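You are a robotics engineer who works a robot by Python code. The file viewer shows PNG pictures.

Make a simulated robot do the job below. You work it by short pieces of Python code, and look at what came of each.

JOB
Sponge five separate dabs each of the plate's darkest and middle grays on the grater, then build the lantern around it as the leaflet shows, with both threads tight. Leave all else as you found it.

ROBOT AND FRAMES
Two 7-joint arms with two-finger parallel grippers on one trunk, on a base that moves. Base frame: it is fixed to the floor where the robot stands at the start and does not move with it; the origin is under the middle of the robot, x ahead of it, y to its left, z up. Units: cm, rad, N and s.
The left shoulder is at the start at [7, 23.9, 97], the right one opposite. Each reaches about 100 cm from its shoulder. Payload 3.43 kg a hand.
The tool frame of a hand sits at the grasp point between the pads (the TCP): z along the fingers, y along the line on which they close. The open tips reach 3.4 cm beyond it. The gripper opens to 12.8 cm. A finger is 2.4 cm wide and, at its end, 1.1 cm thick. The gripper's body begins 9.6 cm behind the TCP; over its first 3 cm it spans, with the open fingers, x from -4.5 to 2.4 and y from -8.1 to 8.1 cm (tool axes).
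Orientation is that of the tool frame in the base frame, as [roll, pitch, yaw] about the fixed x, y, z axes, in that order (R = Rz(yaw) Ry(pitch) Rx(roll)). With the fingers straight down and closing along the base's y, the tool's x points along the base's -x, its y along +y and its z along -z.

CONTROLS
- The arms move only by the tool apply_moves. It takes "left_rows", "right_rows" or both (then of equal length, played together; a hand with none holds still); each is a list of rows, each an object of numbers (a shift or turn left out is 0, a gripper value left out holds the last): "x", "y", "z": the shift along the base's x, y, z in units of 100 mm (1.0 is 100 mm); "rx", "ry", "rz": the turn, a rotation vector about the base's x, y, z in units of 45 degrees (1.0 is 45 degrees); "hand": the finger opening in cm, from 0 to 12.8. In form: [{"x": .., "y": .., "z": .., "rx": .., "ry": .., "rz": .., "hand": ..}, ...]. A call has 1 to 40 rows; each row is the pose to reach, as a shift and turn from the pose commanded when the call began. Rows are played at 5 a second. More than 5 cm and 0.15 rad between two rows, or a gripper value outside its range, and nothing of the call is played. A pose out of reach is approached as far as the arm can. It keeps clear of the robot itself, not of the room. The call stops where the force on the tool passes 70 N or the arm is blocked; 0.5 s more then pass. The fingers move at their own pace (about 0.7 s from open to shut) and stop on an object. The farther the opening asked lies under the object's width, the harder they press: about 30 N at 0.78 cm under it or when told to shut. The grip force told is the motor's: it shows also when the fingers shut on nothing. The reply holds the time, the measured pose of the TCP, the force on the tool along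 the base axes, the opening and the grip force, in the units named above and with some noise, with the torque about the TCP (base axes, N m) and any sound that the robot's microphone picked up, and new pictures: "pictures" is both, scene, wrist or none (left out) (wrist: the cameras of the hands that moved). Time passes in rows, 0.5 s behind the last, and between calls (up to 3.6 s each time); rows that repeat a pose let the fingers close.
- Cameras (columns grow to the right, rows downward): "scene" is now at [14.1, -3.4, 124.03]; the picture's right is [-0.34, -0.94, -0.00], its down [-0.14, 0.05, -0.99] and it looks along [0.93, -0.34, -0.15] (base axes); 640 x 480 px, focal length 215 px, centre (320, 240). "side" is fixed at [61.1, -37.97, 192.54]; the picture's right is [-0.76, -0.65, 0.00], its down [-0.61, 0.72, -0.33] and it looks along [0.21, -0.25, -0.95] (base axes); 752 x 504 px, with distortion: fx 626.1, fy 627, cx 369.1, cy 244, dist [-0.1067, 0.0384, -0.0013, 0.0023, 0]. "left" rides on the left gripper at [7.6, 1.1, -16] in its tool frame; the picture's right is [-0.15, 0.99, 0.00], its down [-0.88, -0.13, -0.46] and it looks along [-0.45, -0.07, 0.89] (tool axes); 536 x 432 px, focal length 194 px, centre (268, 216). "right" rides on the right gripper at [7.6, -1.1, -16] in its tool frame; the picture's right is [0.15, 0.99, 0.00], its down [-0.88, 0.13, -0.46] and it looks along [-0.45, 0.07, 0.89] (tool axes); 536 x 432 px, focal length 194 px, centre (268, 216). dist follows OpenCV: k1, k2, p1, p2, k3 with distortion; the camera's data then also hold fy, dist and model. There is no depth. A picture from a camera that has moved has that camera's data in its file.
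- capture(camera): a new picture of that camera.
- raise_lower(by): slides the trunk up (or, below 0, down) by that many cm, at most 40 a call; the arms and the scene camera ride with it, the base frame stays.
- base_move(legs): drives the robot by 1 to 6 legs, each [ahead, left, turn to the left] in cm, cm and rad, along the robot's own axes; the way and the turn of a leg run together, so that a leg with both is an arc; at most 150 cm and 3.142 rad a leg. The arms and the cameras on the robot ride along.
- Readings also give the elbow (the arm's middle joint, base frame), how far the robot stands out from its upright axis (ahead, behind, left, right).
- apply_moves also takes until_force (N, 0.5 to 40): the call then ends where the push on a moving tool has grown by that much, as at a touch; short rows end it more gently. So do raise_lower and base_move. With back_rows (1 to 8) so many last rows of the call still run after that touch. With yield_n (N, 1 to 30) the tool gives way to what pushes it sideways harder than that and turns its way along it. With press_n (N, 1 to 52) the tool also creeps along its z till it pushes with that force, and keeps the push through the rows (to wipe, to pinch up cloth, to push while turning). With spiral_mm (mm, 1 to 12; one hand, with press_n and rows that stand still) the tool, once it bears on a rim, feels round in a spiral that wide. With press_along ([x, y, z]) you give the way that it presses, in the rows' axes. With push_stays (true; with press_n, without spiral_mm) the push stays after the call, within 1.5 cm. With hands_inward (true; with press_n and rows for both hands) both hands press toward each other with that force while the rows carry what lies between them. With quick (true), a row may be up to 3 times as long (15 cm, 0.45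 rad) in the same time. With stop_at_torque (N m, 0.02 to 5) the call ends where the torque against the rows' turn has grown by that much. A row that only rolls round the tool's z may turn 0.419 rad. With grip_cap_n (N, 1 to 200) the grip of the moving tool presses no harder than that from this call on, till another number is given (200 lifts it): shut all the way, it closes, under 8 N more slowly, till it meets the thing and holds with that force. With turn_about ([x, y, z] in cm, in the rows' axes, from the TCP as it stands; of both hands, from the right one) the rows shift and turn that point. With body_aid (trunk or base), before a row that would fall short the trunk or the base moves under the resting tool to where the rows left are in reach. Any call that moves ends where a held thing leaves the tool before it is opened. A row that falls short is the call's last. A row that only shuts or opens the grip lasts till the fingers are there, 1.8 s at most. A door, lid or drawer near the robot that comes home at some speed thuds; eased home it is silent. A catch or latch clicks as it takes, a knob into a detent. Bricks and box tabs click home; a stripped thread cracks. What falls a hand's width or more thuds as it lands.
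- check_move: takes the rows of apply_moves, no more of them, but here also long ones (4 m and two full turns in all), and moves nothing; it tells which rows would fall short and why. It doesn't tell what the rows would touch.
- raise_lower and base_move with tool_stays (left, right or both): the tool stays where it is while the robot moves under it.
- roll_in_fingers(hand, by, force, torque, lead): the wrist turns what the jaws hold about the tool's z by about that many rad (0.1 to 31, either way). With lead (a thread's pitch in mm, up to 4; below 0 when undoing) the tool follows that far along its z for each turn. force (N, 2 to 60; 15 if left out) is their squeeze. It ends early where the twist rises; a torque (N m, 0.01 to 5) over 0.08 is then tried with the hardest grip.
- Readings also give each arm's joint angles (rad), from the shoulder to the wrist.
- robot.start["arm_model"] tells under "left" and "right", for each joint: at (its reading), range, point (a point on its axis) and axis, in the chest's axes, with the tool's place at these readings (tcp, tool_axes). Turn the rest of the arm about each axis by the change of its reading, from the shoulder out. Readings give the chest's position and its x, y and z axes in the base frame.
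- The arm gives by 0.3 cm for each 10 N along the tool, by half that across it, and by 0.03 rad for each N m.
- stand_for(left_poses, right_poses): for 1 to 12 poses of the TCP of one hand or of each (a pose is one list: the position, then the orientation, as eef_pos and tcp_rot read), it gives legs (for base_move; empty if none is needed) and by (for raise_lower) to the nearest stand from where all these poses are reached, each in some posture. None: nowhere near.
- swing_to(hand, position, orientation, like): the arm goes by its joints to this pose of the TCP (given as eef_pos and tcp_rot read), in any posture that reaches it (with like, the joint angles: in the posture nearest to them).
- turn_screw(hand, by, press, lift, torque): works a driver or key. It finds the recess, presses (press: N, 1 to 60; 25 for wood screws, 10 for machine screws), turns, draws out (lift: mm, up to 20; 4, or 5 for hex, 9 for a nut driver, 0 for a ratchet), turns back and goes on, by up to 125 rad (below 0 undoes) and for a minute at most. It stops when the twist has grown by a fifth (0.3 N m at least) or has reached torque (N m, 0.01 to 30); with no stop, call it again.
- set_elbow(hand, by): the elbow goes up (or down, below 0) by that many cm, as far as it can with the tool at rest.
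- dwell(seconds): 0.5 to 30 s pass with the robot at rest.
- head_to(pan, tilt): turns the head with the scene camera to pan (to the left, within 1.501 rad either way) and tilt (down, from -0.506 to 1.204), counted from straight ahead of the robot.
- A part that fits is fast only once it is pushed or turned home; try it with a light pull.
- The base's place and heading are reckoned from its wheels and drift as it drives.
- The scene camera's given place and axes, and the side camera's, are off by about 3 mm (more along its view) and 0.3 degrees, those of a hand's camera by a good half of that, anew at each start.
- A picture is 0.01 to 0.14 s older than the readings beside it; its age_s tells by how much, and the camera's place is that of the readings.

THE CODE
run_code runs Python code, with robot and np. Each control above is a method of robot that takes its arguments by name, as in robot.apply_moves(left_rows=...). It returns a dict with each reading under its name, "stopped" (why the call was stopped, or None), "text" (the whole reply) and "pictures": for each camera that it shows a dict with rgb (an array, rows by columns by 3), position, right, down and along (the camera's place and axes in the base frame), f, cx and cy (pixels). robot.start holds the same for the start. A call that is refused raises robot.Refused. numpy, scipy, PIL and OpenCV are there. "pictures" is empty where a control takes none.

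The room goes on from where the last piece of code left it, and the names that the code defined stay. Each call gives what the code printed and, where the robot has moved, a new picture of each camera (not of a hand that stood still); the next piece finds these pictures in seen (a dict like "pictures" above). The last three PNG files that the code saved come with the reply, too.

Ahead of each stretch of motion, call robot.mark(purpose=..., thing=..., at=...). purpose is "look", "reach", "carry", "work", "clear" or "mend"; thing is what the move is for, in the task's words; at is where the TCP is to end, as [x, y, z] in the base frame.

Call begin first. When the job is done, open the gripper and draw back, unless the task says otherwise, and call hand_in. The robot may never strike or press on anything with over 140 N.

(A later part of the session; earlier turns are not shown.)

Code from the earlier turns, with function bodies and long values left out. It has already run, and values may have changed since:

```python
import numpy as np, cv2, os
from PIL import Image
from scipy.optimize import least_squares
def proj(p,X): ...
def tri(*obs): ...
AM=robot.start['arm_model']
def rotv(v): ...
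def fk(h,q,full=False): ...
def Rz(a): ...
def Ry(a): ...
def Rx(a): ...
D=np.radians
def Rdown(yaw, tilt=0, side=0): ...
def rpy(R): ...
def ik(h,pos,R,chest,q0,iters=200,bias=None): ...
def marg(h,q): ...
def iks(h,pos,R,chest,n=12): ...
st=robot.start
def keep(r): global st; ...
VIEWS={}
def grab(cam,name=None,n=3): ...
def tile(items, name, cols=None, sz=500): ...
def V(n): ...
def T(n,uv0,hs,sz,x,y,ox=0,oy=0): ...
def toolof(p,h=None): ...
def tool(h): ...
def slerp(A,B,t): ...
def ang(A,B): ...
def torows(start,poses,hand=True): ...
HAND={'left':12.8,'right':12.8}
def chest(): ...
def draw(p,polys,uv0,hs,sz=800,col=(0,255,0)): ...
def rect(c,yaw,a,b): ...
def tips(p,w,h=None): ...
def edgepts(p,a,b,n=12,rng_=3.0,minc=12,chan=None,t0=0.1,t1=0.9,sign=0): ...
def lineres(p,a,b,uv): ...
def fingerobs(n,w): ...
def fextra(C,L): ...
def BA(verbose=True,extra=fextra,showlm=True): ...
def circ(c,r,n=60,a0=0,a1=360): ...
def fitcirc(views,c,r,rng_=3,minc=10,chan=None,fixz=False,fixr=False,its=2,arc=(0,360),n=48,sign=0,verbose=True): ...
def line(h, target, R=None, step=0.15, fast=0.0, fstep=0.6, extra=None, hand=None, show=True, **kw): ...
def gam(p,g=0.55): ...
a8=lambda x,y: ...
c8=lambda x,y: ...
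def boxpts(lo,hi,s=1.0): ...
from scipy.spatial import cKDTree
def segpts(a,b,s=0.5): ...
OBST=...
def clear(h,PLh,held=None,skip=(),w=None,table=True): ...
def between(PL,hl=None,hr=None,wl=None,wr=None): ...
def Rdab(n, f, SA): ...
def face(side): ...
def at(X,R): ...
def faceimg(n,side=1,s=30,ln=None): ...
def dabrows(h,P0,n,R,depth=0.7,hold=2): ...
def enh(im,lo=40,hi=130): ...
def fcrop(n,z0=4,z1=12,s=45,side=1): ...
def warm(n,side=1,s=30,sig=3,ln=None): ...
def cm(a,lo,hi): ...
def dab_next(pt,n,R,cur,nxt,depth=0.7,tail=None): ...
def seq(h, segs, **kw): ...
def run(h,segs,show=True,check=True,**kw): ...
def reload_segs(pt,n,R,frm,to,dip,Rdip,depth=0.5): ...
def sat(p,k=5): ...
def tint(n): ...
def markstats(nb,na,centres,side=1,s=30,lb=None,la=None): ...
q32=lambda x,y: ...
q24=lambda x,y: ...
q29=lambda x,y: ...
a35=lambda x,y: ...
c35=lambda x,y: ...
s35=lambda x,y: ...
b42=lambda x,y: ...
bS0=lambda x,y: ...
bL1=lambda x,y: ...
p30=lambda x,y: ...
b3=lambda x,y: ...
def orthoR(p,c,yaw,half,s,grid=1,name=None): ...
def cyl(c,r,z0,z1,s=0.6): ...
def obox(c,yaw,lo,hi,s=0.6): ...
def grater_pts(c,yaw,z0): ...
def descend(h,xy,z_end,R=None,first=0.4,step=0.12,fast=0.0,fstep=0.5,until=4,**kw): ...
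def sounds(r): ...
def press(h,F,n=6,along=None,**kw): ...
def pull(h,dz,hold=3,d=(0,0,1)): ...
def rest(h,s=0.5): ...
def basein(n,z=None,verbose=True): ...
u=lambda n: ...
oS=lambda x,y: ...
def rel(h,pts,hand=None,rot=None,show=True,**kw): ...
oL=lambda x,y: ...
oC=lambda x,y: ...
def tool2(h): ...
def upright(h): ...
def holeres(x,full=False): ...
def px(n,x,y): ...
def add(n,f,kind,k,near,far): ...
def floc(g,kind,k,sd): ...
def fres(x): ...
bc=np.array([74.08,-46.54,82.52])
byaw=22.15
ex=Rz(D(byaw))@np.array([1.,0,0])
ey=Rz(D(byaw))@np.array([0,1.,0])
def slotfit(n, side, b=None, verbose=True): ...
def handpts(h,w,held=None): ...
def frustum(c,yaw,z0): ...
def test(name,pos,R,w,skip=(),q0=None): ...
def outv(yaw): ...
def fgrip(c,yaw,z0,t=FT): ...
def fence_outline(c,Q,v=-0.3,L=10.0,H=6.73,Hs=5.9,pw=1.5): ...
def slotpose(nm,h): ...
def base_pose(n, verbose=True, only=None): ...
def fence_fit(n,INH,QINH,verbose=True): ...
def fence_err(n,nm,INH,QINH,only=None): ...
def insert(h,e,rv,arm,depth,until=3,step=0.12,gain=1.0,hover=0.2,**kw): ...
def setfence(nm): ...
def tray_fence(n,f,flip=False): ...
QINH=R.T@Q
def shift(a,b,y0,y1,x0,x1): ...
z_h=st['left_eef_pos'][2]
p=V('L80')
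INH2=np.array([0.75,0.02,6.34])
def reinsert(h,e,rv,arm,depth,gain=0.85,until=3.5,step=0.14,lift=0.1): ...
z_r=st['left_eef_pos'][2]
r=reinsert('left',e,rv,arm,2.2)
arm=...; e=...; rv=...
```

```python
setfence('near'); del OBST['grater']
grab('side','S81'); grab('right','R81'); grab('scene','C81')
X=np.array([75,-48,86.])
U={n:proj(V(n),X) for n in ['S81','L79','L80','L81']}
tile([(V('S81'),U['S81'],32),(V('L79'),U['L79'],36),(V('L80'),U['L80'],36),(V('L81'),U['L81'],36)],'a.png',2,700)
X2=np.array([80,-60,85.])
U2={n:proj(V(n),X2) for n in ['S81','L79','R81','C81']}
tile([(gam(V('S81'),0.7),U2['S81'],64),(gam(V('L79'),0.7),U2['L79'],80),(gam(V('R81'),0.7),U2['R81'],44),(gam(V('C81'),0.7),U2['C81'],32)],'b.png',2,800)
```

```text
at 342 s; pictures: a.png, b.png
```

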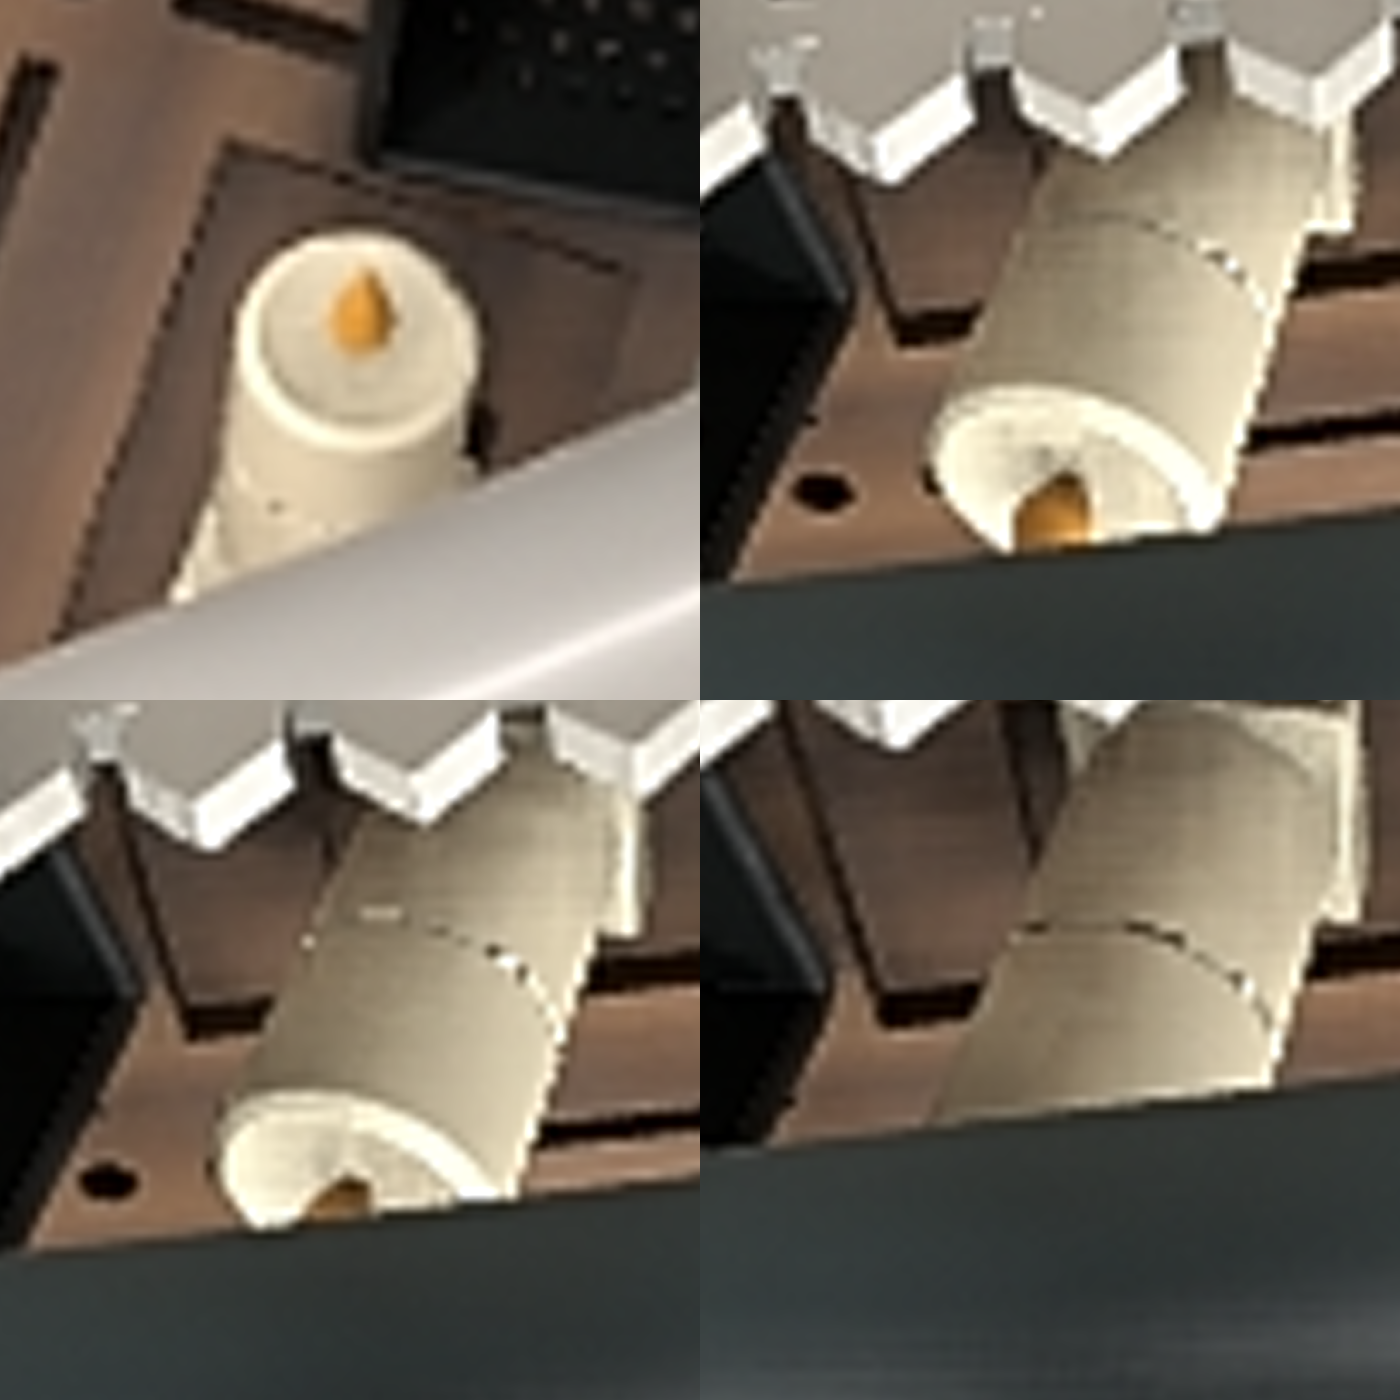

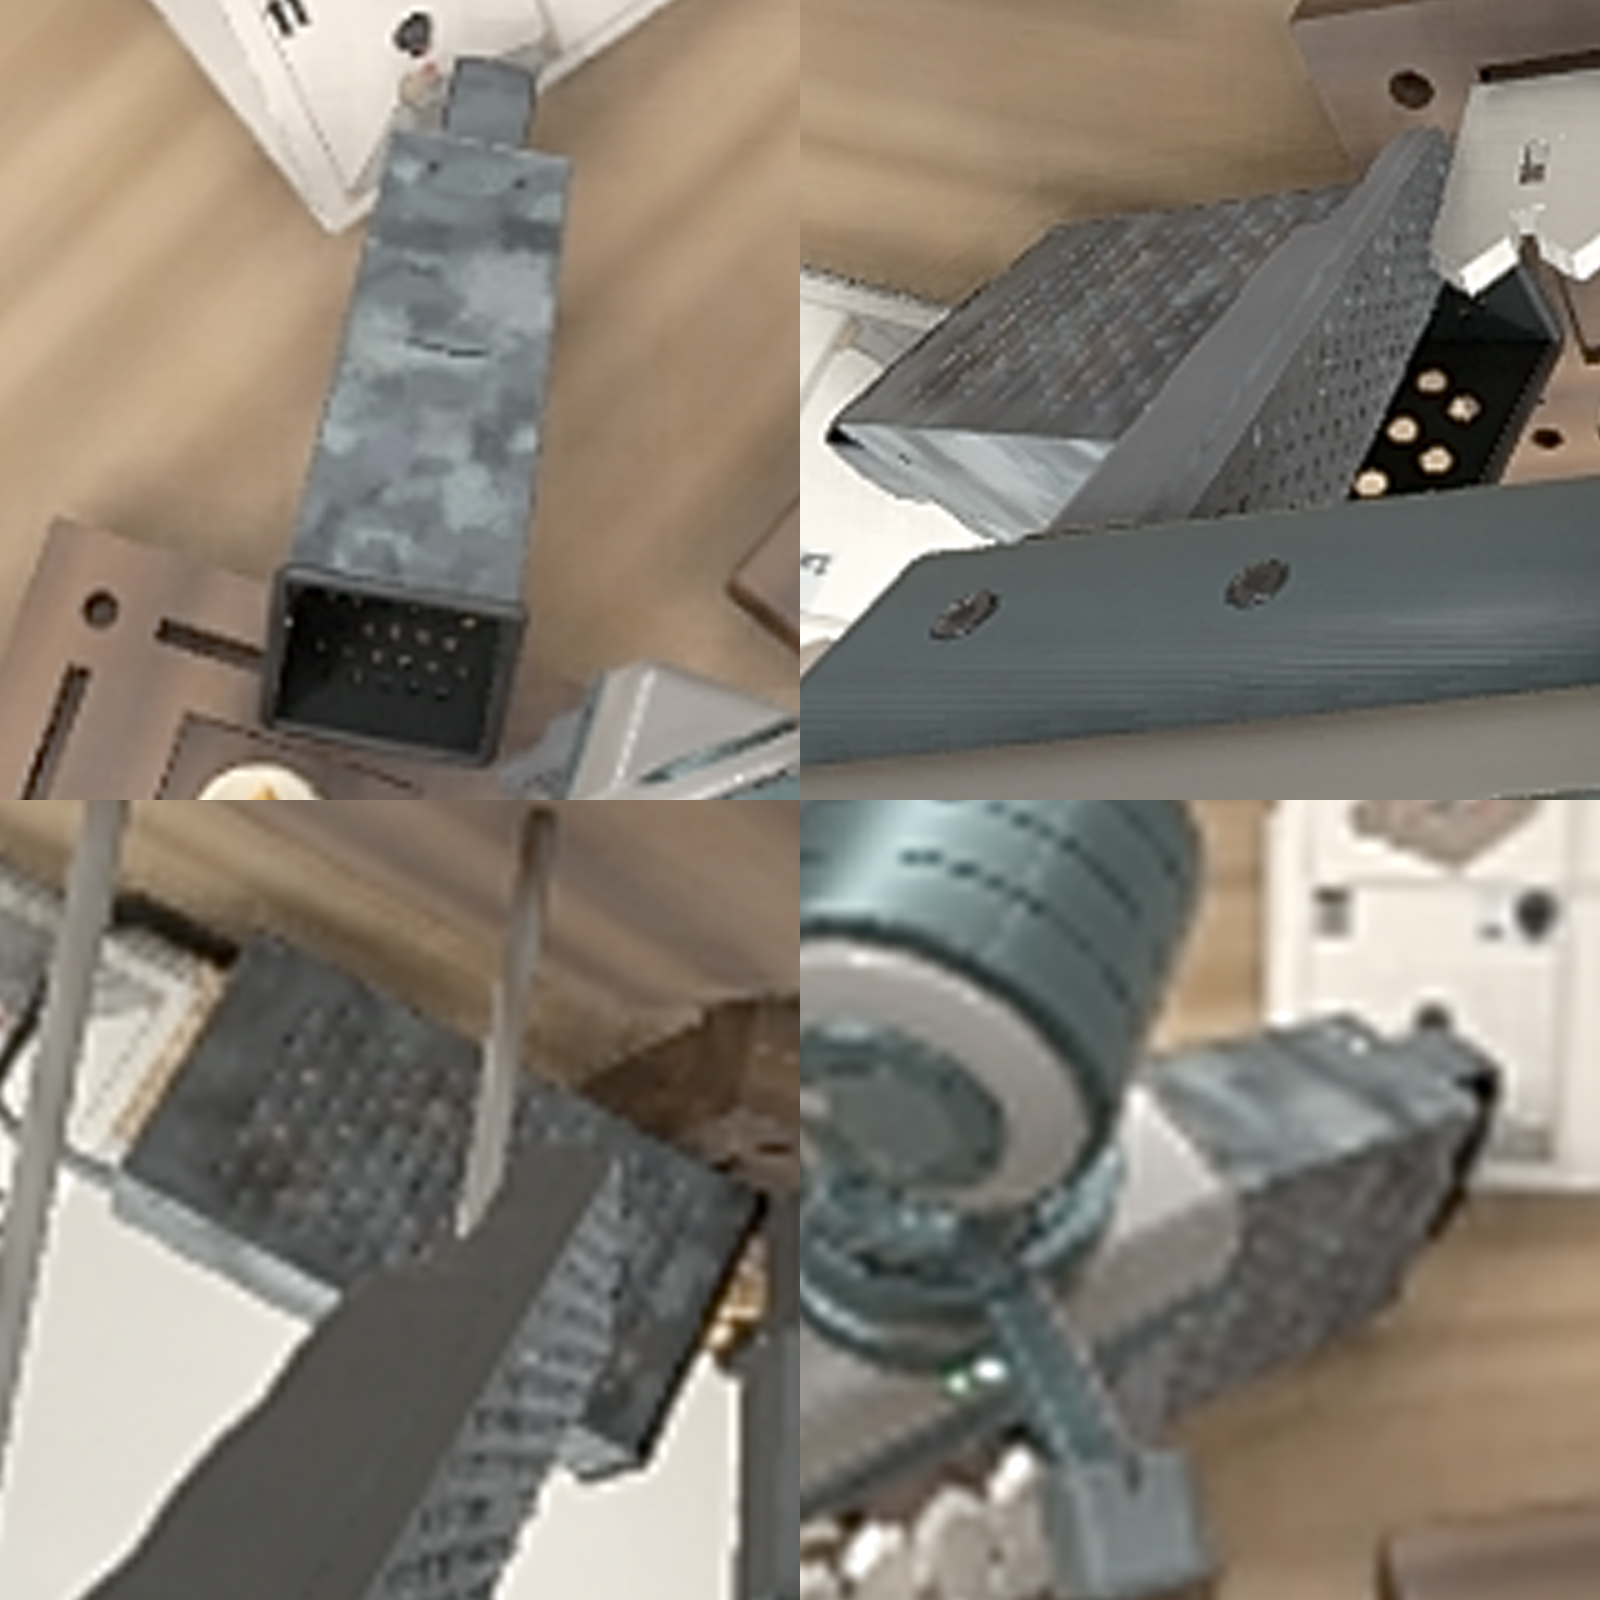

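```python
# candle: tilted cylinder fit
def tcirc(c,a,r,n=48,a0=0,a1=360):
    a=a/np.linalg.norm(a); u=np.cross(a,[0,1.,0]); u/=np.linalg.norm(u); v=np.cross(a,u); th=D(np.linspace(a0,a1,n))
    return c+r*(np.outer(np.cos(th),u)+np.outer(np.sin(th),v))
oS=lambda x,y:T('S81',U['S81'],32,700,x,y); oA=lambda x,y:T('L79',U['L79'],36,700,x,y,700,0); oB=lambda x,y:T('L80',U['L80'],36,700,x,y,0,700); oC_=lambda x,y:T('L81',U['L81'],36,700,x,y,700,700)
rimpts=[oS(238,335),oS(360,231),oS(482,350),oS(355,452),oS(270,260),oS(450,275),oS(270,410),oA(932,450),oA(960,398),oA(1040,384),oA(1130,410),oA(1200,470),oA(1222,510),oA(1005,548),oB(220,1150),oB(250,1102),oB(330,1090),oB(420,1115),oB(490,1170)]
seam=[oA(1060,215),oA(1120,217),oA(1220,258),oA(1262,305),oB(380,915),oB(490,952),oB(555,1020),oC_(1025,931),oC_(1140,929),oC_(1240,978),oC_(1272,1030)]
def cres(x):
    c=x[:3]; a=np.array([x[3],x[4],1.]); a/=np.linalg.norm(a); o=[]
    for pts,cc in ((rimpts,c),(seam,c-2.68*a)):
        C_=tcirc(cc,a,1.85,720)
        for p,uv in pts: o.append(np.linalg.norm(proj(p,C_)-uv,axis=1).min())
    p,uv=oS(366,264); o+=list(proj(p,c+2.57*a)-uv)
    return np.array(o)
c0=tri(oS(360,341),oA(1078,470))[0]; print(c0)
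s=least_squares(cres,np.r_[c0,0.1,-0.25],loss='soft_l1',f_scale=0.5); x=s.x; CT=x[:3]; CA=np.array([x[3],x[4],1.]); CA/=np.linalg.norm(CA)
print('top',CT,'axis',CA,'tilt',np.degrees(np.arccos(CA[2])),'local',CA@ex,CA@ey,'rms',np.sqrt(np.mean(s.fun**2)))
CB=CT-7.45*CA; print('foot bottom centre',CB,'local',(CB-bc)@ex,(CB-bc)@ey)
# grater
gS=lambda x,y:T('S81',U2['S81'],64,800,x,y); gL=lambda x,y:T('L79',U2['L79'],80,800,x,y,800,0); gR=lambda x,y:T('R81',U2['R81'],44,800,x,y,0,800); gC=lambda x,y:T('C81',U2['C81'],32,800,x,y,800,800)
# local: x across the broad faces (+ far), y across the narrow faces (+ now up), z along its axis
GO=[(gS(388,131),'t',1,1),(gS(573,159),'t',-1,1),(gS(279,562),'f',1,1),(gS(528,603),'f',-1,1),(gS(261,722),'f',1,-1),(gS(495,769),'f',-1,-1),
    (gL(1057,225),'t',-1,-1),(gL(832,423),'t',-1,1),(gL(1565,345),'f',1,-1),
    (gR(265,928),'t',-1,-1),(gR(118,1168),'t',-1,1),(gR(768,1200),'f',-1,-1),(gR(640,1466),'f',-1,1),(gC(1335,1015),'t',1,1),(gC(1478,1095),'t',-1,1)]
def gloc(g,k,i,j): return np.array([i*g[0],j*g[1],0.15]) if k=='f' else np.array([i*g[2],j*g[3],g[4]])
def gres(x): return np.r_[np.concatenate([proj(p,x[:3]+rotv(x[3:6])@Q0@gloc(x[6:],k,i,j))-uv for (p,uv),k,i,j in GO]),(x[6:]-[3.35,4.62,2.45,3.85,15.2])/0.2]
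u_=np.array([0.5,-0.85,-0.2]);u_/=np.linalg.norm(u_); x_=np.array([0.86,0.5,0]); x_-=u_*(x_@u_); x_/=np.linalg.norm(x_); Q0=np.c_[x_,np.cross(u_,x_),u_]
s=least_squares(gres,np.r_[76,-53,87,0,0,0,3.35,4.62,2.45,3.85,15.2],loss='soft_l1',f_scale=0.5); x=s.x
GF=x[:3]; GQ=rotv(x[3:6])@Q0; GD=x[6:]; print(GF,GQ,GD,np.round(s.fun,1))
```

```text
[ 74.619 -47.88   88.334]
top [ 74.607 -47.911  88.512] axis [ 0.138 -0.277  0.951] tilt 18.0484814280886 local 0.023262388826832254 -0.3089470889608514 rms 0.4375717821972185
foot bottom centre [ 73.579 -45.844  81.429] local -0.20157958972245887 0.8333190991892898
[ 74.797 -53.38   87.986] [[ 0.861  0.13   0.491]
 [ 0.507 -0.291 -0.812]
 [ 0.037  0.948 -0.316]] [ 3.324  4.534  2.617  3.828 15.19 ] [ 0.1 -0.2 -0.5  0.2 -0.1  0.   0.3  0.4 -0.2  0.7 -0.2 -0.3 -0.  -0.2  0.1 -0.1 -0.9 -0.   0.   0.  -0.4  0.3  0.3 -0.2 -0.6  0.8  0.8 -0.5 -0.3  0.7 -0.1
 -0.4  0.8 -0.1 -0.1]
at 342 s; pictures: none, as the robot has not moved
```

```python
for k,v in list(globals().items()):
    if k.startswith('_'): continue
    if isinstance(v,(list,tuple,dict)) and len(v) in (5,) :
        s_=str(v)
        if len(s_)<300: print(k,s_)
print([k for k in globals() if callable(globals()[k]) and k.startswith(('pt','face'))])
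ims=[cv2.resize(VIEWS[n]['rgb'][60:300,150:390],None,fx=2,fy=2,interpolation=cv2.INTER_CUBIC) for n in ['R28','R29','R39','R40','R41','R42']]
im=np.vstack([np.hstack(ims[:3]),np.hstack(ims[3:])]); Image.fromarray((255*(im/255.)**0.7).astype(np.uint8)).save('a.png')
```

```text
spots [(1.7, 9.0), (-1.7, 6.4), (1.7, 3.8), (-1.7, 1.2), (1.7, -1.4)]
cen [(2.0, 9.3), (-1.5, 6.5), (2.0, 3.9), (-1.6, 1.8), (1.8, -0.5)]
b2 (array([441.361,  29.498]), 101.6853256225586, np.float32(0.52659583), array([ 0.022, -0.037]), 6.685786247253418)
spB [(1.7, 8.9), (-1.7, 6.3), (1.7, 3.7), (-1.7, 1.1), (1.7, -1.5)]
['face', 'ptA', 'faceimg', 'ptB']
at 342 s; pictures: a.png
```

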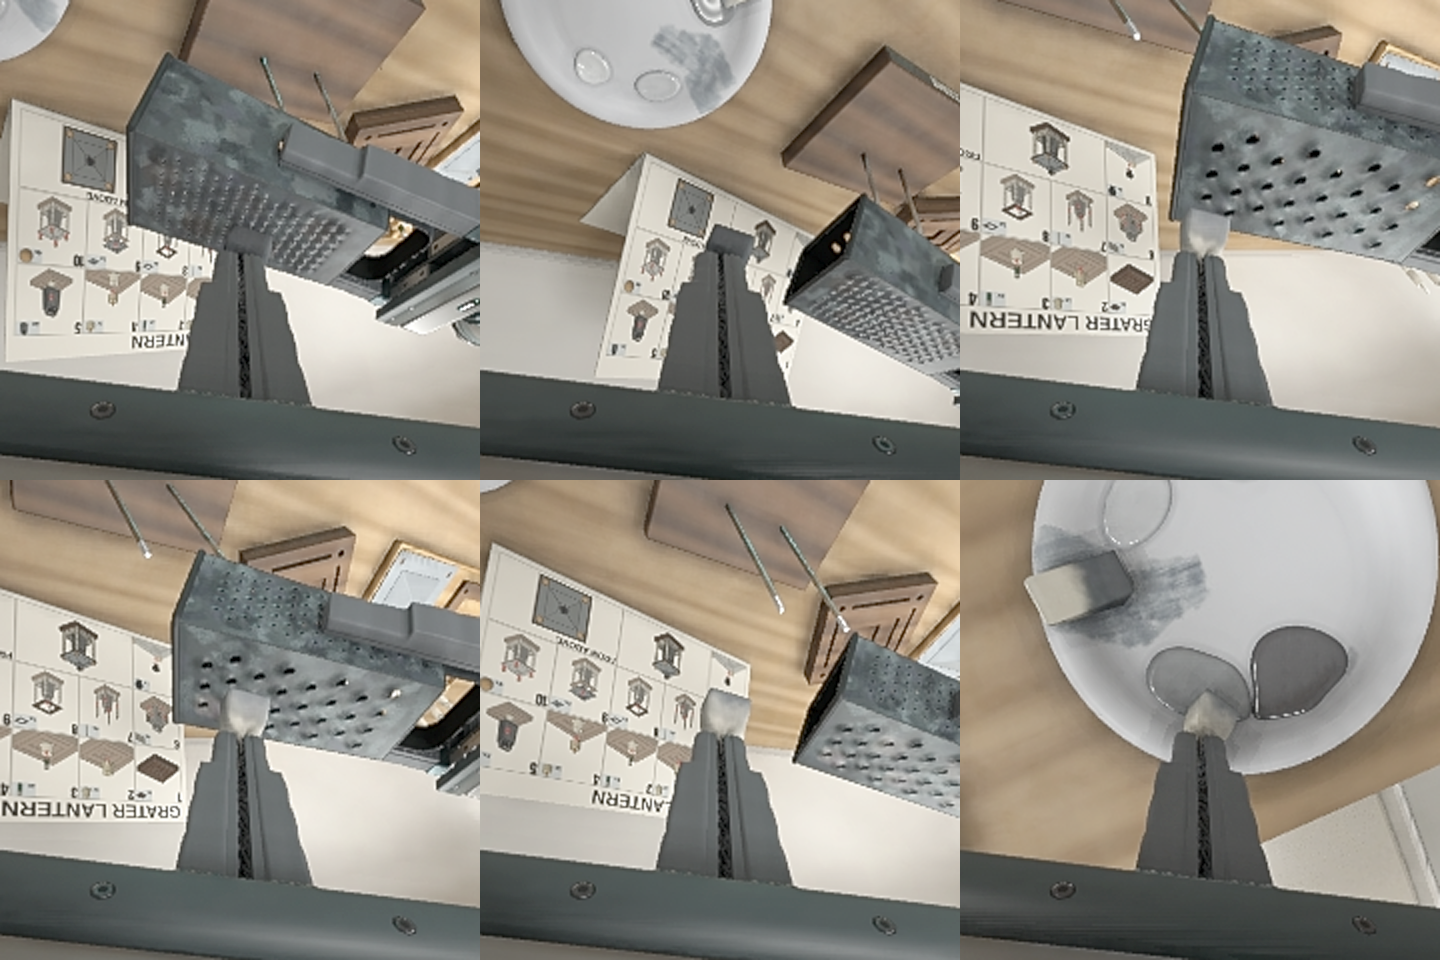

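```python
def grater_model():
    out=[]
    for h in np.arange(0,15.3,0.4):
        a=3.2-(3.2-2.6)*h/15.2+(0.2 if h<0.5 else 0); b=4.45-(4.45-3.85)*h/15.2+(0.2 if h<0.5 else 0)
        r_=rect([0,0,h],0,2*a,2*b)
        for i in range(4): out.append(np.linspace(r_[i],r_[i+1],20))
    out.append(boxpts([-1.25,-3.8,15],[1.25,3.8,19.3],0.5))
    return np.vstack(out)
GM=grater_model()
OBST['grater']=GM@GQ.T+GF
OBST['candle']=np.vstack([tcirc(CT-s_*CA,CA,1.85,24) for s_ in np.arange(0,7,0.4)]+[tcirc(CT+s_*CA,CA,0.5,8) for s_ in np.arange(0,2.7,0.4)])
def densify(start,poses,step=0.5):
    out=[]; prev=start
    for q in poses:
        m=int(np.ceil(max(np.linalg.norm(q[0]-prev[0]),ang(prev[1],q[1])*15,1e-3)/step))
        for f in np.arange(1,m+1)/m: out.append((prev[0]+(q[0]-prev[0])*f,slerp(prev[1],q[1],f),prev[2]+(q[2]-prev[2])*f))
        prev=q
    return out
def srun(h,segs,held=None,w=None,allow={},minc=1.5,dry=False,mark=None,**kw):
    rows,poses=seq(h,segs); t,R=tool(h); dn=densify((t,R,HAND[h]),poses)
    cl=clear(h,dn,held,w=w); bad={k:v for k,v in cl.items() if v[0]<allow.get(k,minc)}
    print(len(rows),'rows; clearance',{k:(v[0],tuple(np.round(dn[v[1]][0]).astype(int).tolist())) for k,v in cl.items() if v[0]<4})
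    c=robot.check_move(**{h+'_rows':rows[:40]})['text']
    bt=between({h:poses},**{('hl' if h=='left' else 'hr'):held})[0]
    if bad or 'every row' not in c or len(rows)>40 or bt<3: print('NOT RUN:',bad,c,bt); return None
    if dry: print('ok (dry)'); return None
    if mark: robot.mark(purpose=mark[0],thing=mark[1],at=[round(float(v),1) for v in poses[-1][0]])
    r=keep(robot.apply_moves(**{h+'_rows':rows},**kw))
    if 'hand' in rows[-1]: HAND[h]=rows[-1]['hand']
    print(r['stopped'],r[h+'_eef_pos'],r[h+'_tcp_rot'],'F',r[h+'_wrist_force'],'w',r[h+'_width'],'q',r[h+'_joint angles'],'elb',r[h+'_elbow'],sounds(r))
    return r
LP=OBST['leaflet']; print(LP.min(0),LP.max(0))
qcur=np.array(st['left_joint angles']); ch=chest()
RC=Rdown(byaw+90,18); print(RC[:,2],-CA)
PC=CT+CA*1.2
q1=test('candle',PC,RC,5.0,('base',),qcur+np.array([0,0,0,-0.5,0,0,1.3]))
Rg1=np.c_[GQ[:,2],-GQ[:,0],-GQ[:,1]]; print(np.linalg.det(Rg1),rpy(Rg1))
Pg1=GF+GQ@np.array([0,3.2,10]); q2=test('grater pick',Pg1,Rg1,7.4,('base',),q1)
Qs=Rz(D(byaw)); Rg2=np.c_[Qs[:,2],-Qs[:,0],-Qs[:,1]]
q=q2
for f in np.linspace(0,1,7)[1:]:
    Rr=slerp(Rg1,Rg2,f); P_=Pg1*(1-f)+(np.array([bc[0],bc[1],102.5])+3.2*ey)*f+np.array([0,0,8*np.sin(np.pi*f)*0.6]); q=test('f %.2f'%f,P_,Rr,5.6,('base','grater'),q)
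q=test('final',np.array([bc[0],bc[1],91.8])+3.2*ey,Rg2,5.6,('base','grater'),q)
```

```text
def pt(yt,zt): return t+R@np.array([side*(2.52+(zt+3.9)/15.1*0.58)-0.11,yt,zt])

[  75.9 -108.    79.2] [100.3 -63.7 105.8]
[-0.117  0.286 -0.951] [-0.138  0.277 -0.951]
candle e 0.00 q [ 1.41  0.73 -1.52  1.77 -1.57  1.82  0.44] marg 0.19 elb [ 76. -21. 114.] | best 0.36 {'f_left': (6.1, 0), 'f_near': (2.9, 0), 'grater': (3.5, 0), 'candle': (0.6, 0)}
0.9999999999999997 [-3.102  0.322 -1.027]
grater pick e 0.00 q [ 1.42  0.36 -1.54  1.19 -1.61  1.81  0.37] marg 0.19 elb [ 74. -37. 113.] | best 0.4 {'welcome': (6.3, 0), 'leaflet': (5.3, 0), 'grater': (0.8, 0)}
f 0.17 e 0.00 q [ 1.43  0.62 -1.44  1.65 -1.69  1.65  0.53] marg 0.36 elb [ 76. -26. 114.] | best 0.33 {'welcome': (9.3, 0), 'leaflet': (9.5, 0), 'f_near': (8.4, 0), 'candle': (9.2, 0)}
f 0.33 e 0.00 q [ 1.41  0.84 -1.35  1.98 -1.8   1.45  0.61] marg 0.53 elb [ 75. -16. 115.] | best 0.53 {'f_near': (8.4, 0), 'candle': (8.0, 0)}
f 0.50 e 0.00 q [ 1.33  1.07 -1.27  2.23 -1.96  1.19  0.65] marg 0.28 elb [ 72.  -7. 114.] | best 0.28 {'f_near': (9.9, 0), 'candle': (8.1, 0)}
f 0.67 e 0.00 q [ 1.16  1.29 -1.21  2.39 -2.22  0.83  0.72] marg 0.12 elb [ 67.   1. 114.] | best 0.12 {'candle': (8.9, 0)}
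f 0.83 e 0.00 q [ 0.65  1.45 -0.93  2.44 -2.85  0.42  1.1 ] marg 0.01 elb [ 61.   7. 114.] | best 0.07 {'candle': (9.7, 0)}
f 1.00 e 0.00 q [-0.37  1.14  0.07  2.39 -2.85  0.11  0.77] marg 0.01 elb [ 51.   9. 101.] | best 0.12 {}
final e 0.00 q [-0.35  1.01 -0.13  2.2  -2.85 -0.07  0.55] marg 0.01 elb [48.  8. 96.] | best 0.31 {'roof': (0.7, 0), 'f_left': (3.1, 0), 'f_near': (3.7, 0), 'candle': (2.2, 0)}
at 342 s; pictures: none, as the robot has not moved
```

```python
OBST['roof']=np.vstack([boxpts([63,-28.7,79.5],[80.4,-11.3,80.1],1.0)]+[boxpts([71.66-a,-20-a,z-0.1],[71.66+a,-20+a,z],0.8) for a,z in ((5.5,80.6),(4.2,81.5),(3,82.4))]+[boxpts([70,-21.7,82.5],[73.3,-18.3,85.3],0.7),cyl([71.66,-20],0.3,85.3,86.3)])
DEL=9
def gtool(F,Q,dl=DEL):
    Rr=np.c_[Q[:,2],-Q[:,0],-Q[:,1]]@Ry(-D(dl)); return F+Q@np.array([0,3.0,10.3]),Rr
Pg1,Rg1=gtool(GF,GQ); print(Rg1[:,2],'lean',np.degrees(np.arccos(-Rg1[2,2])))
Pg2,Rg2=gtool(np.array([bc[0],bc[1],81.8]),Qs); print(Rg2[:,2],Pg2)
print(clear('left',[(Pg1,Rg1,7.4)])); print(clear('left',[(Pg2,Rg2,7.4)],skip=('grater','candle')))
t0,R0_=tool('left')
up=np.array([0,0,1.])
wps=[(t0+7*up,None),(PC+7*CA,RC),(PC,RC),(PC+2*up,Rdown(byaw+90)),(PC+8*up,Rdown(byaw+90)),(Pg1-9*Rg1[:,2],Rg1),(Pg1,Rg1),(Pg1+6*up+1.0*ey,Rg1),(np.array([78,-55,104.5]),slerp(Rg1,Rg2,0.45)),(Pg2+11.3*up,Rg2),(Pg2,Rg2)]
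rows=torows((t0,R0_),[(w_[0],w_[1] if w_[1] is not None else R0_,0) for w_ in wps],False)
print(robot.check_move(left_rows=rows)['text'])
wps2=wps+[(Pg2+4.5*ey+2*up,Rg2),(Pg2+6*ey+8*up,slerp(Rg2,Rdown(byaw+90),0.5)),(np.array([84,-20,97]),Rdown(90,0))]
rows=torows((t0,R0_),[(w_[0],w_[1] if w_[1] is not None else R0_,0) for w_ in wps2],False)
print(robot.check_move(left_rows=rows)['text'])
```

```text
[-0.205  0.414 -0.887] lean 27.53829548709912
[ 0.372 -0.915 -0.156] [ 72.949 -43.761  92.1  ]
{'welcome': (6.2, 0), 'leaflet': (2.8, 0), 'base': (5.7, 0), 'grater': (0.9, 0), 'table': (4.6, 0)}
{'base': (7.9, 0), 'roof': (5.1, 0), 'f_left': (3.8, 0), 'f_near': (3.3, 0), 'table': (10.0, 0)}
left hand would fall short: row 10 (row 10: joint 5 at its end (1 is at the shoulder); short by 2.0 cm and 0.192 rad; another posture of the arm reaches the last pose; with body_aid the robot looks for a place from which the rows are in reach)
left hand would fall short: row 10 (row 10: joint 5 at its end (1 is at the shoulder); short by 2.0 cm and 0.192 rad; another posture of the arm reaches the last pose; with body_aid the robot looks for a place from which the rows are in reach)
at 342 s; pictures: scene, side
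```

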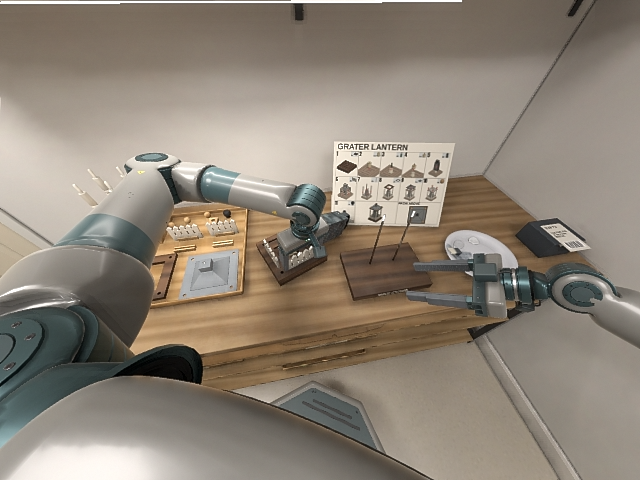

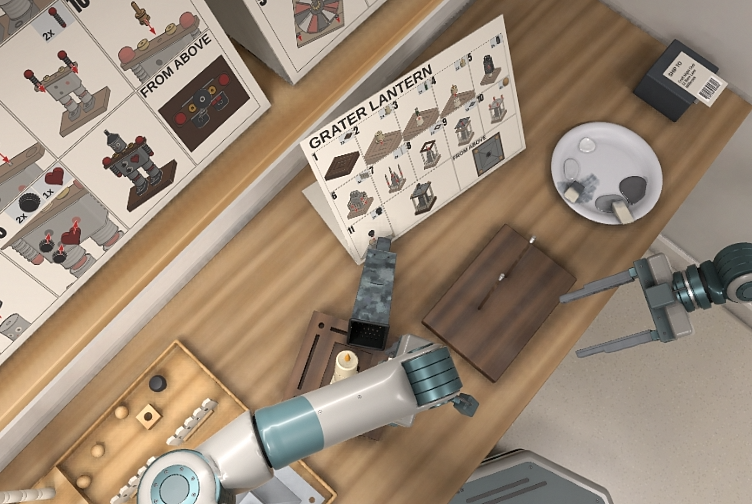

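```python
def nullcurve(pos,R,ch,q0,n=40,st_=0.08):
    q,e,pts=ik('left',pos,R,ch,q0); out=[(q,pts)]
    rg=np.array(AM['left']['range'])
    for sg in (1,-1):
        qq=q.copy(); prev=None
        for i in range(n):
            p,Rr,pt,ax=fk('left',qq,True); J=np.vstack([np.cross(ax,p-pt).T/30,ax.T]); v=np.linalg.svd(J)[2][-1]
            if prev is None: v=v*sg*np.sign(v[2])
            elif v@prev<0: v=-v
            prev=v; q2,e,pts=ik('left',pos,R,ch,qq+st_*v*3)
            if e>0.05 or marg('left',q2)<0.03: break
            qq=q2; out.append((qq,pts))
    out.sort(key=lambda o:o[1][3][2]); return out
ch=chest()
for f,P_ in [(0.45,np.array([78,-55,104.5])),(0.7,np.array([76,-50,104.5])),(0.85,np.array([74.5,-47,104])),(1.0,Pg2+11.3*up),(1.0,Pg2)]:
    Rr=slerp(Rg1,Rg2,f); S=iks('left',P_,Rr,ch,60); S=[s_ for s_ in S if s_[1][5]>0 and s_[1][4]<0.6]; S.sort(key=lambda s_:s_[2][3][2])
    print('f',f,P_)
    for s_ in S[::max(1,len(S)//7)]: print('    elb',np.round(s_[2][3]),'q',np.round(s_[1],2),'m',round(s_[0],2))
```

```text
f 0.45 [ 78.  -55.  104.5]
    elb [ 73. -22. 104.] q [ 1.05  0.63 -0.57  2.01 -1.94  1.99  0.45] m 0.01
    elb [ 74. -18. 109.] q [ 1.2   0.77 -0.83  2.01 -1.82  1.79  0.52] m 0.22
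    elb [ 74. -13. 126.] q [ 1.82  0.91 -1.69  2.01 -1.59  1.26  0.59] m 0.51
    elb [ 73. -14. 130.] q [-1.14  2.26  1.2   2.01 -1.53  1.11  0.59] m 0.01
    elb [ 72. -14. 134.] q [ 2.13  0.84 -2.12  2.01 -1.48  1.    0.58] m 0.45
    elb [ 68. -19. 143.] q [ 2.4   0.64 -2.56  2.01 -1.26  0.66  0.49] m 0.01
    elb [ 67. -19. 144.] q [-0.72  2.53  0.54  2.01 -1.22  0.61  0.46] m 0.03
f 0.7 [ 76.  -50.  104.5]
    elb [ 63. -24.  88.] q [ 0.59  0.41  0.11  2.34 -2.16  2.    0.08] m 0.01
    elb [ 63. -23.  89.] q [ 0.59  0.42  0.11  2.34 -2.16  1.99  0.08] m 0.02
    elb [ 64. -19.  90.] q [ 0.58  0.54  0.02  2.34 -2.11  1.87  0.17] m 0.14
    elb [ 68.  -2. 109.] q [ 0.9   1.15 -0.72  2.34 -1.99  1.16  0.52] m 0.17
    elb [ 68.  -0. 123.] q [ 1.86  1.25 -1.87  2.34 -2.05  0.77  0.75] m 0.17
    elb [ 68.  -0. 125.] q [-1.13  1.91  1.09  2.34 -2.07  0.72  0.79] m 0.02
    elb [ 68.  -0. 125.] q [ 2.03  1.23 -2.08  2.34 -2.07  0.71  0.8 ] m 0.17
    elb [ 68.  -0. 125.] q [-1.11  1.91  1.06  2.34 -2.07  0.71  0.8 ] m 0.05
    elb [ 67.  -1. 128.] q [ 2.18  1.19 -2.27  2.34 -2.11  0.64  0.86] m 0.17
    elb [ 67.  -2. 133.] q [-0.75  2.04  0.59  2.34 -2.22  0.51  1.02] m 0.17
    elb [ 67.  -3. 133.] q [ 2.39  1.1  -2.56  2.34 -2.22  0.51  1.02] m 0.01
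    elb [ 67.  -3. 133.] q [ 2.39  1.1  -2.56  2.34 -2.22  0.51  1.02] m 0.01
    elb [ 65.  -9. 142.] q [-0.56  2.31  0.22  2.34 -2.85  0.3   1.77] m 0.01
f 0.85 [ 74.5 -47.  104. ]
    elb [ 55. -31.  82.] q [ 0.46  0.13  0.52  2.44 -2.16  2.   -0.28] m 0.01
    elb [ 55. -31.  82.] q [ 0.46  0.13  0.52  2.44 -2.16  2.   -0.28] m 0.01
    elb [ 63.   6. 120.] q [ 1.83  1.44 -2.04  2.44 -2.59  0.47  1.01] m 0.07
    elb [ 63.   6. 120.] q [ 1.94  1.43 -2.15  2.44 -2.62  0.46  1.05] m 0.07
    elb [ 63.   6. 121.] q [-1.14  1.72  0.92  2.44 -2.64  0.46  1.08] m 0.01
    elb [ 63.   5. 123.] q [ 2.26  1.38 -2.52  2.44 -2.78  0.43  1.24] m 0.05
    elb [ 63.   5. 124.] q [ 2.28  1.38 -2.55  2.44 -2.8   0.42  1.26] m 0.01
    elb [ 63.   5. 124.] q [ 2.29  1.37 -2.56  2.44 -2.8   0.42  1.26] m 0.01
f 1.0 [ 72.949 -43.761 103.4  ]
    elb [ 47. -27.  78.] q [ 0.24  0.09  0.7   2.44 -1.91  1.68 -0.47] m 0.07
    elb [ 46. -12.  80.] q [ 0.02  0.41  0.48  2.44 -1.88  1.23 -0.32] m 0.07
    elb [ 49. -37.  81.] q [ 0.42 -0.09  0.87  2.44 -1.96  1.96 -0.58] m 0.05
    elb [ 46. -11.  81.] q [ 0.01  0.43  0.47  2.44 -1.88  1.21 -0.31] m 0.07
    elb [ 49. -37.  81.] q [ 0.43 -0.09  0.88  2.44 -1.96  1.97 -0.58] m 0.03
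    elb [47. -5. 84.] q [-0.06  0.57  0.39  2.44 -1.89  1.02 -0.24] m 0.07
    elb [50.  5. 94.] q [-0.22  0.93  0.24  2.44 -2.02  0.6  -0.01] m 0.07
    elb [ 55.  10. 108.] q [-0.37  1.33  0.09  2.44 -2.84  0.25  0.91] m 0.03
    elb [ 55.  10. 109.] q [-0.37  1.33  0.09  2.44 -2.84  0.25  0.92] m 0.02
    elb [ 55.  10. 109.] q [-0.37  1.33  0.09  2.44 -2.85  0.24  0.93] m 0.01
    elb [ 55.  10. 109.] q [-0.37  1.33  0.09  2.44 -2.85  0.24  0.93] m 0.01
    elb [ 55.  10. 109.] q [-0.37  1.33  0.09  2.44 -2.85  0.24  0.93] m 0.01
f 1.0 [ 72.949 -43.761  92.1  ]
    elb [ 37. -27.  76.] q [ 0.04 -0.03  0.7   2.28 -1.89  1.52 -0.84] m 0.24
    elb [ 37. -23.  76.] q [-0.02  0.05  0.62  2.28 -1.87  1.4  -0.8 ] m 0.24
    elb [ 42. -42.  81.] q [ 0.37 -0.3   1.08  2.28 -2.04  2.   -1.04] m 0.01
    elb [ 42. -42.  81.] q [ 0.37 -0.3   1.08  2.28 -2.04  2.   -1.04] m 0.01
    elb [ 42. -42.  81.] q [ 0.37 -0.3   1.08  2.28 -2.04  2.   -1.04] m 0.01
    elb [ 42. -42.  81.] q [ 0.37 -0.3   1.08  2.28 -2.04  2.   -1.04] m 0.01
    elb [41.  1. 86.] q [-0.3   0.64  0.21  2.28 -1.82  0.63 -0.55] m 0.24
at 342 s; pictures: none, as the robot has not moved
```

```python
robot.mark(purpose='clear',thing='fence',at=[66,-50,94])
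r=rel('left',[(0,0,0),(0,0,0.05)],hand=[10.6,10.6])
def Rfromz(z,Rref):
    z=np.array(z,float); z/=np.linalg.norm(z); v=np.cross(Rref[:,2],z); s_=np.linalg.norm(v)
    return Rref if s_<1e-9 else rotv(v/s_*np.arcsin(min(s_,1)))@Rref
RC=Rfromz(-CA,Rdown(byaw+90)); PC=CT+CA*1.1
t0,R0_=tool('left')
segs=[([(t0+np.array([0,0,7])-0.9*ex,None,10.6,2.0),(np.array([72,-50.5,98]),Rdown(75,15),6.5,3.0),(PC+6.5*CA,RC,5.2,1.5),(PC+4.5*CA,RC,5.2)],4.0,3),([(PC,RC,5.2)],1.6,2),1]
r=srun('left',segs,allow={'f_near':0.2,'f_left':0.2,'candle':0.5,'base':1.0},mark=('mend','candle'))
```

```text
rows 2 None | pos [67.18, -49.32, 87.28] [3.14, 0.225, -2.749] F [-0.7, 0.8, 0.3] M [0.0, -0.02, 0.0] w 10.6 g 0.1 []
21 rows; clearance {'base': (1.5, (67, -49, 88)), 'f_left': (0.6, (67, -49, 88)), 'f_near': (0.3, (67, -50, 91)), 'grater': (0.2, (67, -49, 88)), 'candle': (0.8, (75, -48, 90))}
NOT RUN: {'grater': (0.2, 0)} every row is in reach 19.5
at 343 s; pictures: scene, left, side
```

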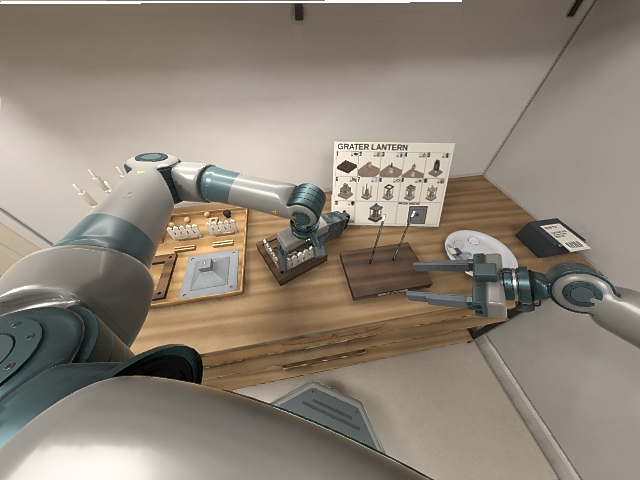

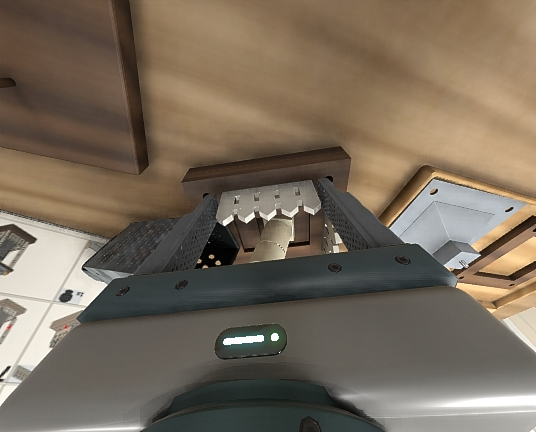

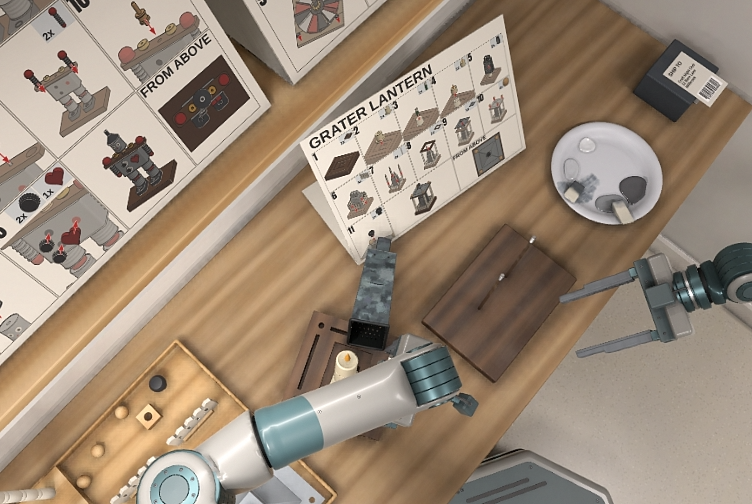

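```python
def profile(h,segs,k,held=None,w=None,step=1.0):
    rows,poses=seq(h,segs); t,R=tool(h); dn=densify((t,R,HAND[h]),poses,step)
    tr_=cKDTree(OBST[k]); print(k,[round(float(tr_.query(handpts(h,q[2] if w is None else w,held)@q[1].T+q[0])[0].min()),1) for q in dn])
segs=[([(t0+np.array([0,0,2])-1.8*ex,None,10.6,1.0),(t0+np.array([0,0,10.5])-1.8*ex,None,10.6,2.0),(np.array([72,-50.5,99.5]),Rdown(75,15),6.5,3.0),(PC+7.5*CA,RC,5.2,1.5),(PC+4.5*CA,RC,5.2)],4.0,3),([(PC,RC,5.2)],1.6,2),1]
profile('left',segs,'grater'); profile('left',segs,'candle')
r=srun('left',segs,allow={'f_near':0.2,'f_left':0.2,'candle':0.5,'base':1.0,'grater':0.15},dry=True)
```

```text
grater [0.6, 1.0, 1.3, 1.6, 2.0, 2.1, 2.2, 2.4, 2.6, 2.7, 2.8, 3.0, 3.4, 3.4, 3.4, 3.3, 3.2, 3.2, 3.2, 3.3, 3.4, 3.5, 3.6, 3.7, 3.8, 3.8, 3.8, 3.7, 3.6, 3.5, 3.4, 3.3, 3.3, 3.4, 3.5, 3.5, 3.5, 3.5, 3.6, 3.5, 3.5, 3.5, 3.5, 3.5, 3.5, 3.5, 3.5, 3.5]
candle [5.7, 6.0, 6.1, 6.3, 6.4, 6.4, 6.4, 6.6, 6.9, 7.2, 7.4, 7.6, 7.8, 7.4, 7.0, 6.6, 6.2, 6.0, 5.7, 5.6, 5.5, 5.4, 5.4, 5.5, 5.6, 5.5, 5.5, 5.4, 5.2, 4.9, 4.7, 4.4, 4.2, 4.0, 3.8, 3.7, 3.5, 2.9, 2.4, 2.2, 2.1, 1.6, 1.0, 0.8, 0.8, 0.8, 0.8, 0.8]
23 rows; clearance {'base': (1.4, (67, -49, 87)), 'f_left': (0.8, (67, -49, 87)), 'f_near': (0.3, (66, -50, 88)), 'grater': (0.4, (67, -49, 87)), 'candle': (0.8, (75, -48, 90))}
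ok (dry)
at 343 s; pictures: scene, side
```

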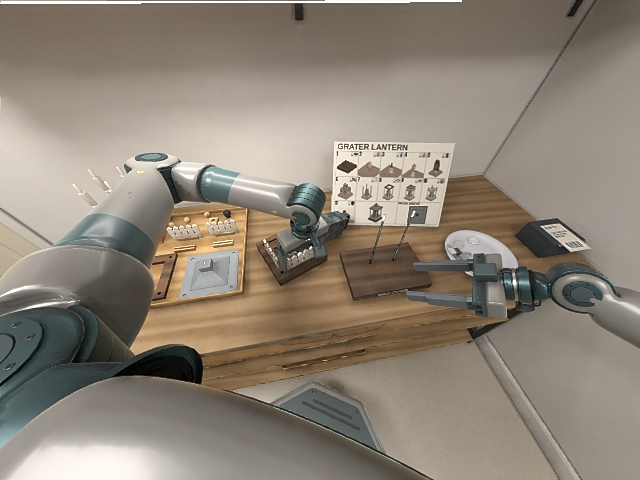

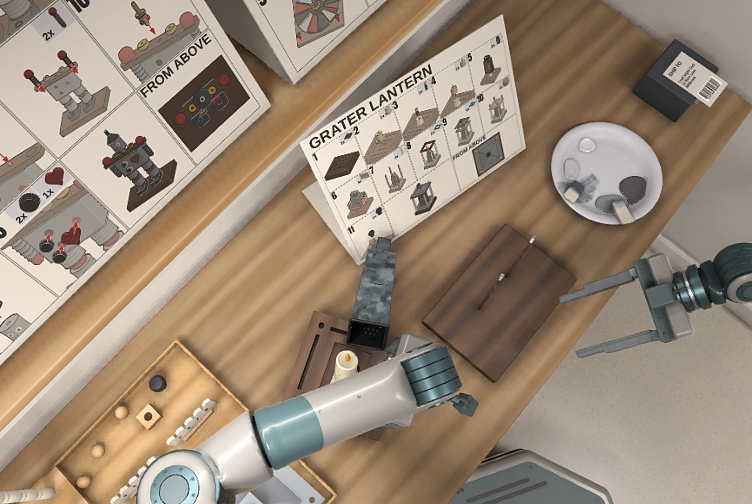

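```python
r=srun('left',segs,allow={'f_near':0.2,'f_left':0.2,'candle':0.5,'base':1.0,'grater':0.15},mark=('mend','candle'))
```

```text
23 rows; clearance {'base': (1.4, (67, -49, 87)), 'f_left': (0.8, (67, -49, 87)), 'f_near': (0.3, (66, -50, 88)), 'grater': (0.4, (67, -49, 87)), 'candle': (0.8, (75, -48, 90))}
None [74.71, -48.28, 89.76] [3.115, 0.313, -1.193] F [-0.2, 0.2, -0.2] w 5.29 q [1.573, 0.733, -1.756, 1.784, -1.459, 1.663, 0.421] elb [75.81, -21.51, 118.37] []
at 348 s; pictures: scene, left, side
```

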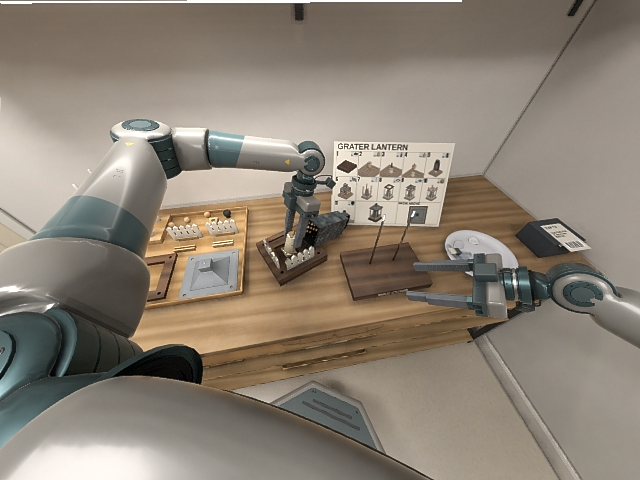

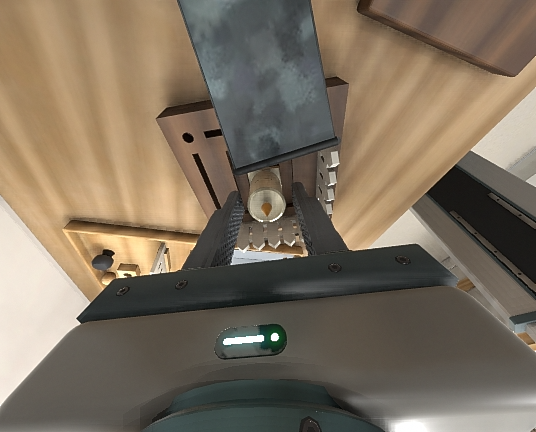

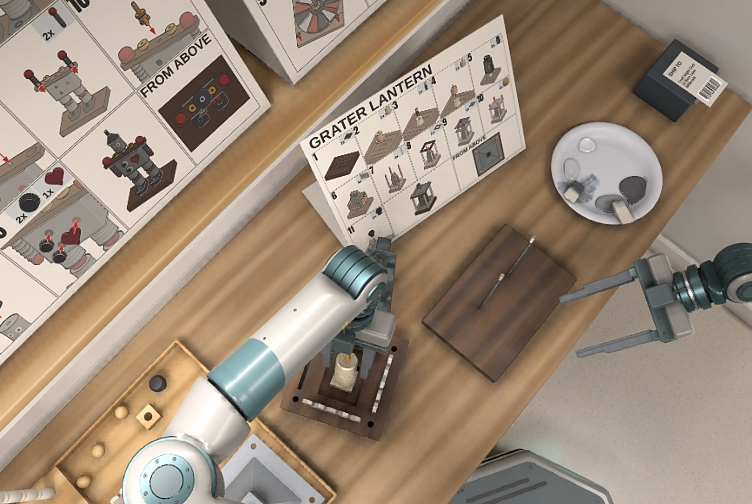

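```python
grab('left','L82'); grab('side','S82'); grab('scene','C82'); grab('right','R82')
p=V('L82'); t,R=toolof(VIEWS['L82']); print('top in tool',R.T@(CT-t),'axis',R.T@CA)
im=draw(p,[tcirc(CT,CA,1.85),tcirc(CT-2.68*CA,CA,1.85),tcirc(CT-6.5*CA,CA,1.85),[CT+2.57*CA]]+tips(VIEWS['L82'],5.2),(266,190),50,900)
im2=tile([(V('S82'),proj(V('S82'),[76,-52,85]),90)],None,1,900)
Image.fromarray(np.hstack([im,im2])).save('a.png')
print('grater shift',shift(VIEWS['S81']['rgb'].astype(float),VIEWS['S82']['rgb'].astype(float),235,275,360,400))
```

```text
top in tool [ 0.079 -0.095  1.173] axis [-0.001  0.003 -1.   ]
grater shift [-0.42 -0.42]
at 348 s; pictures: a.png
```

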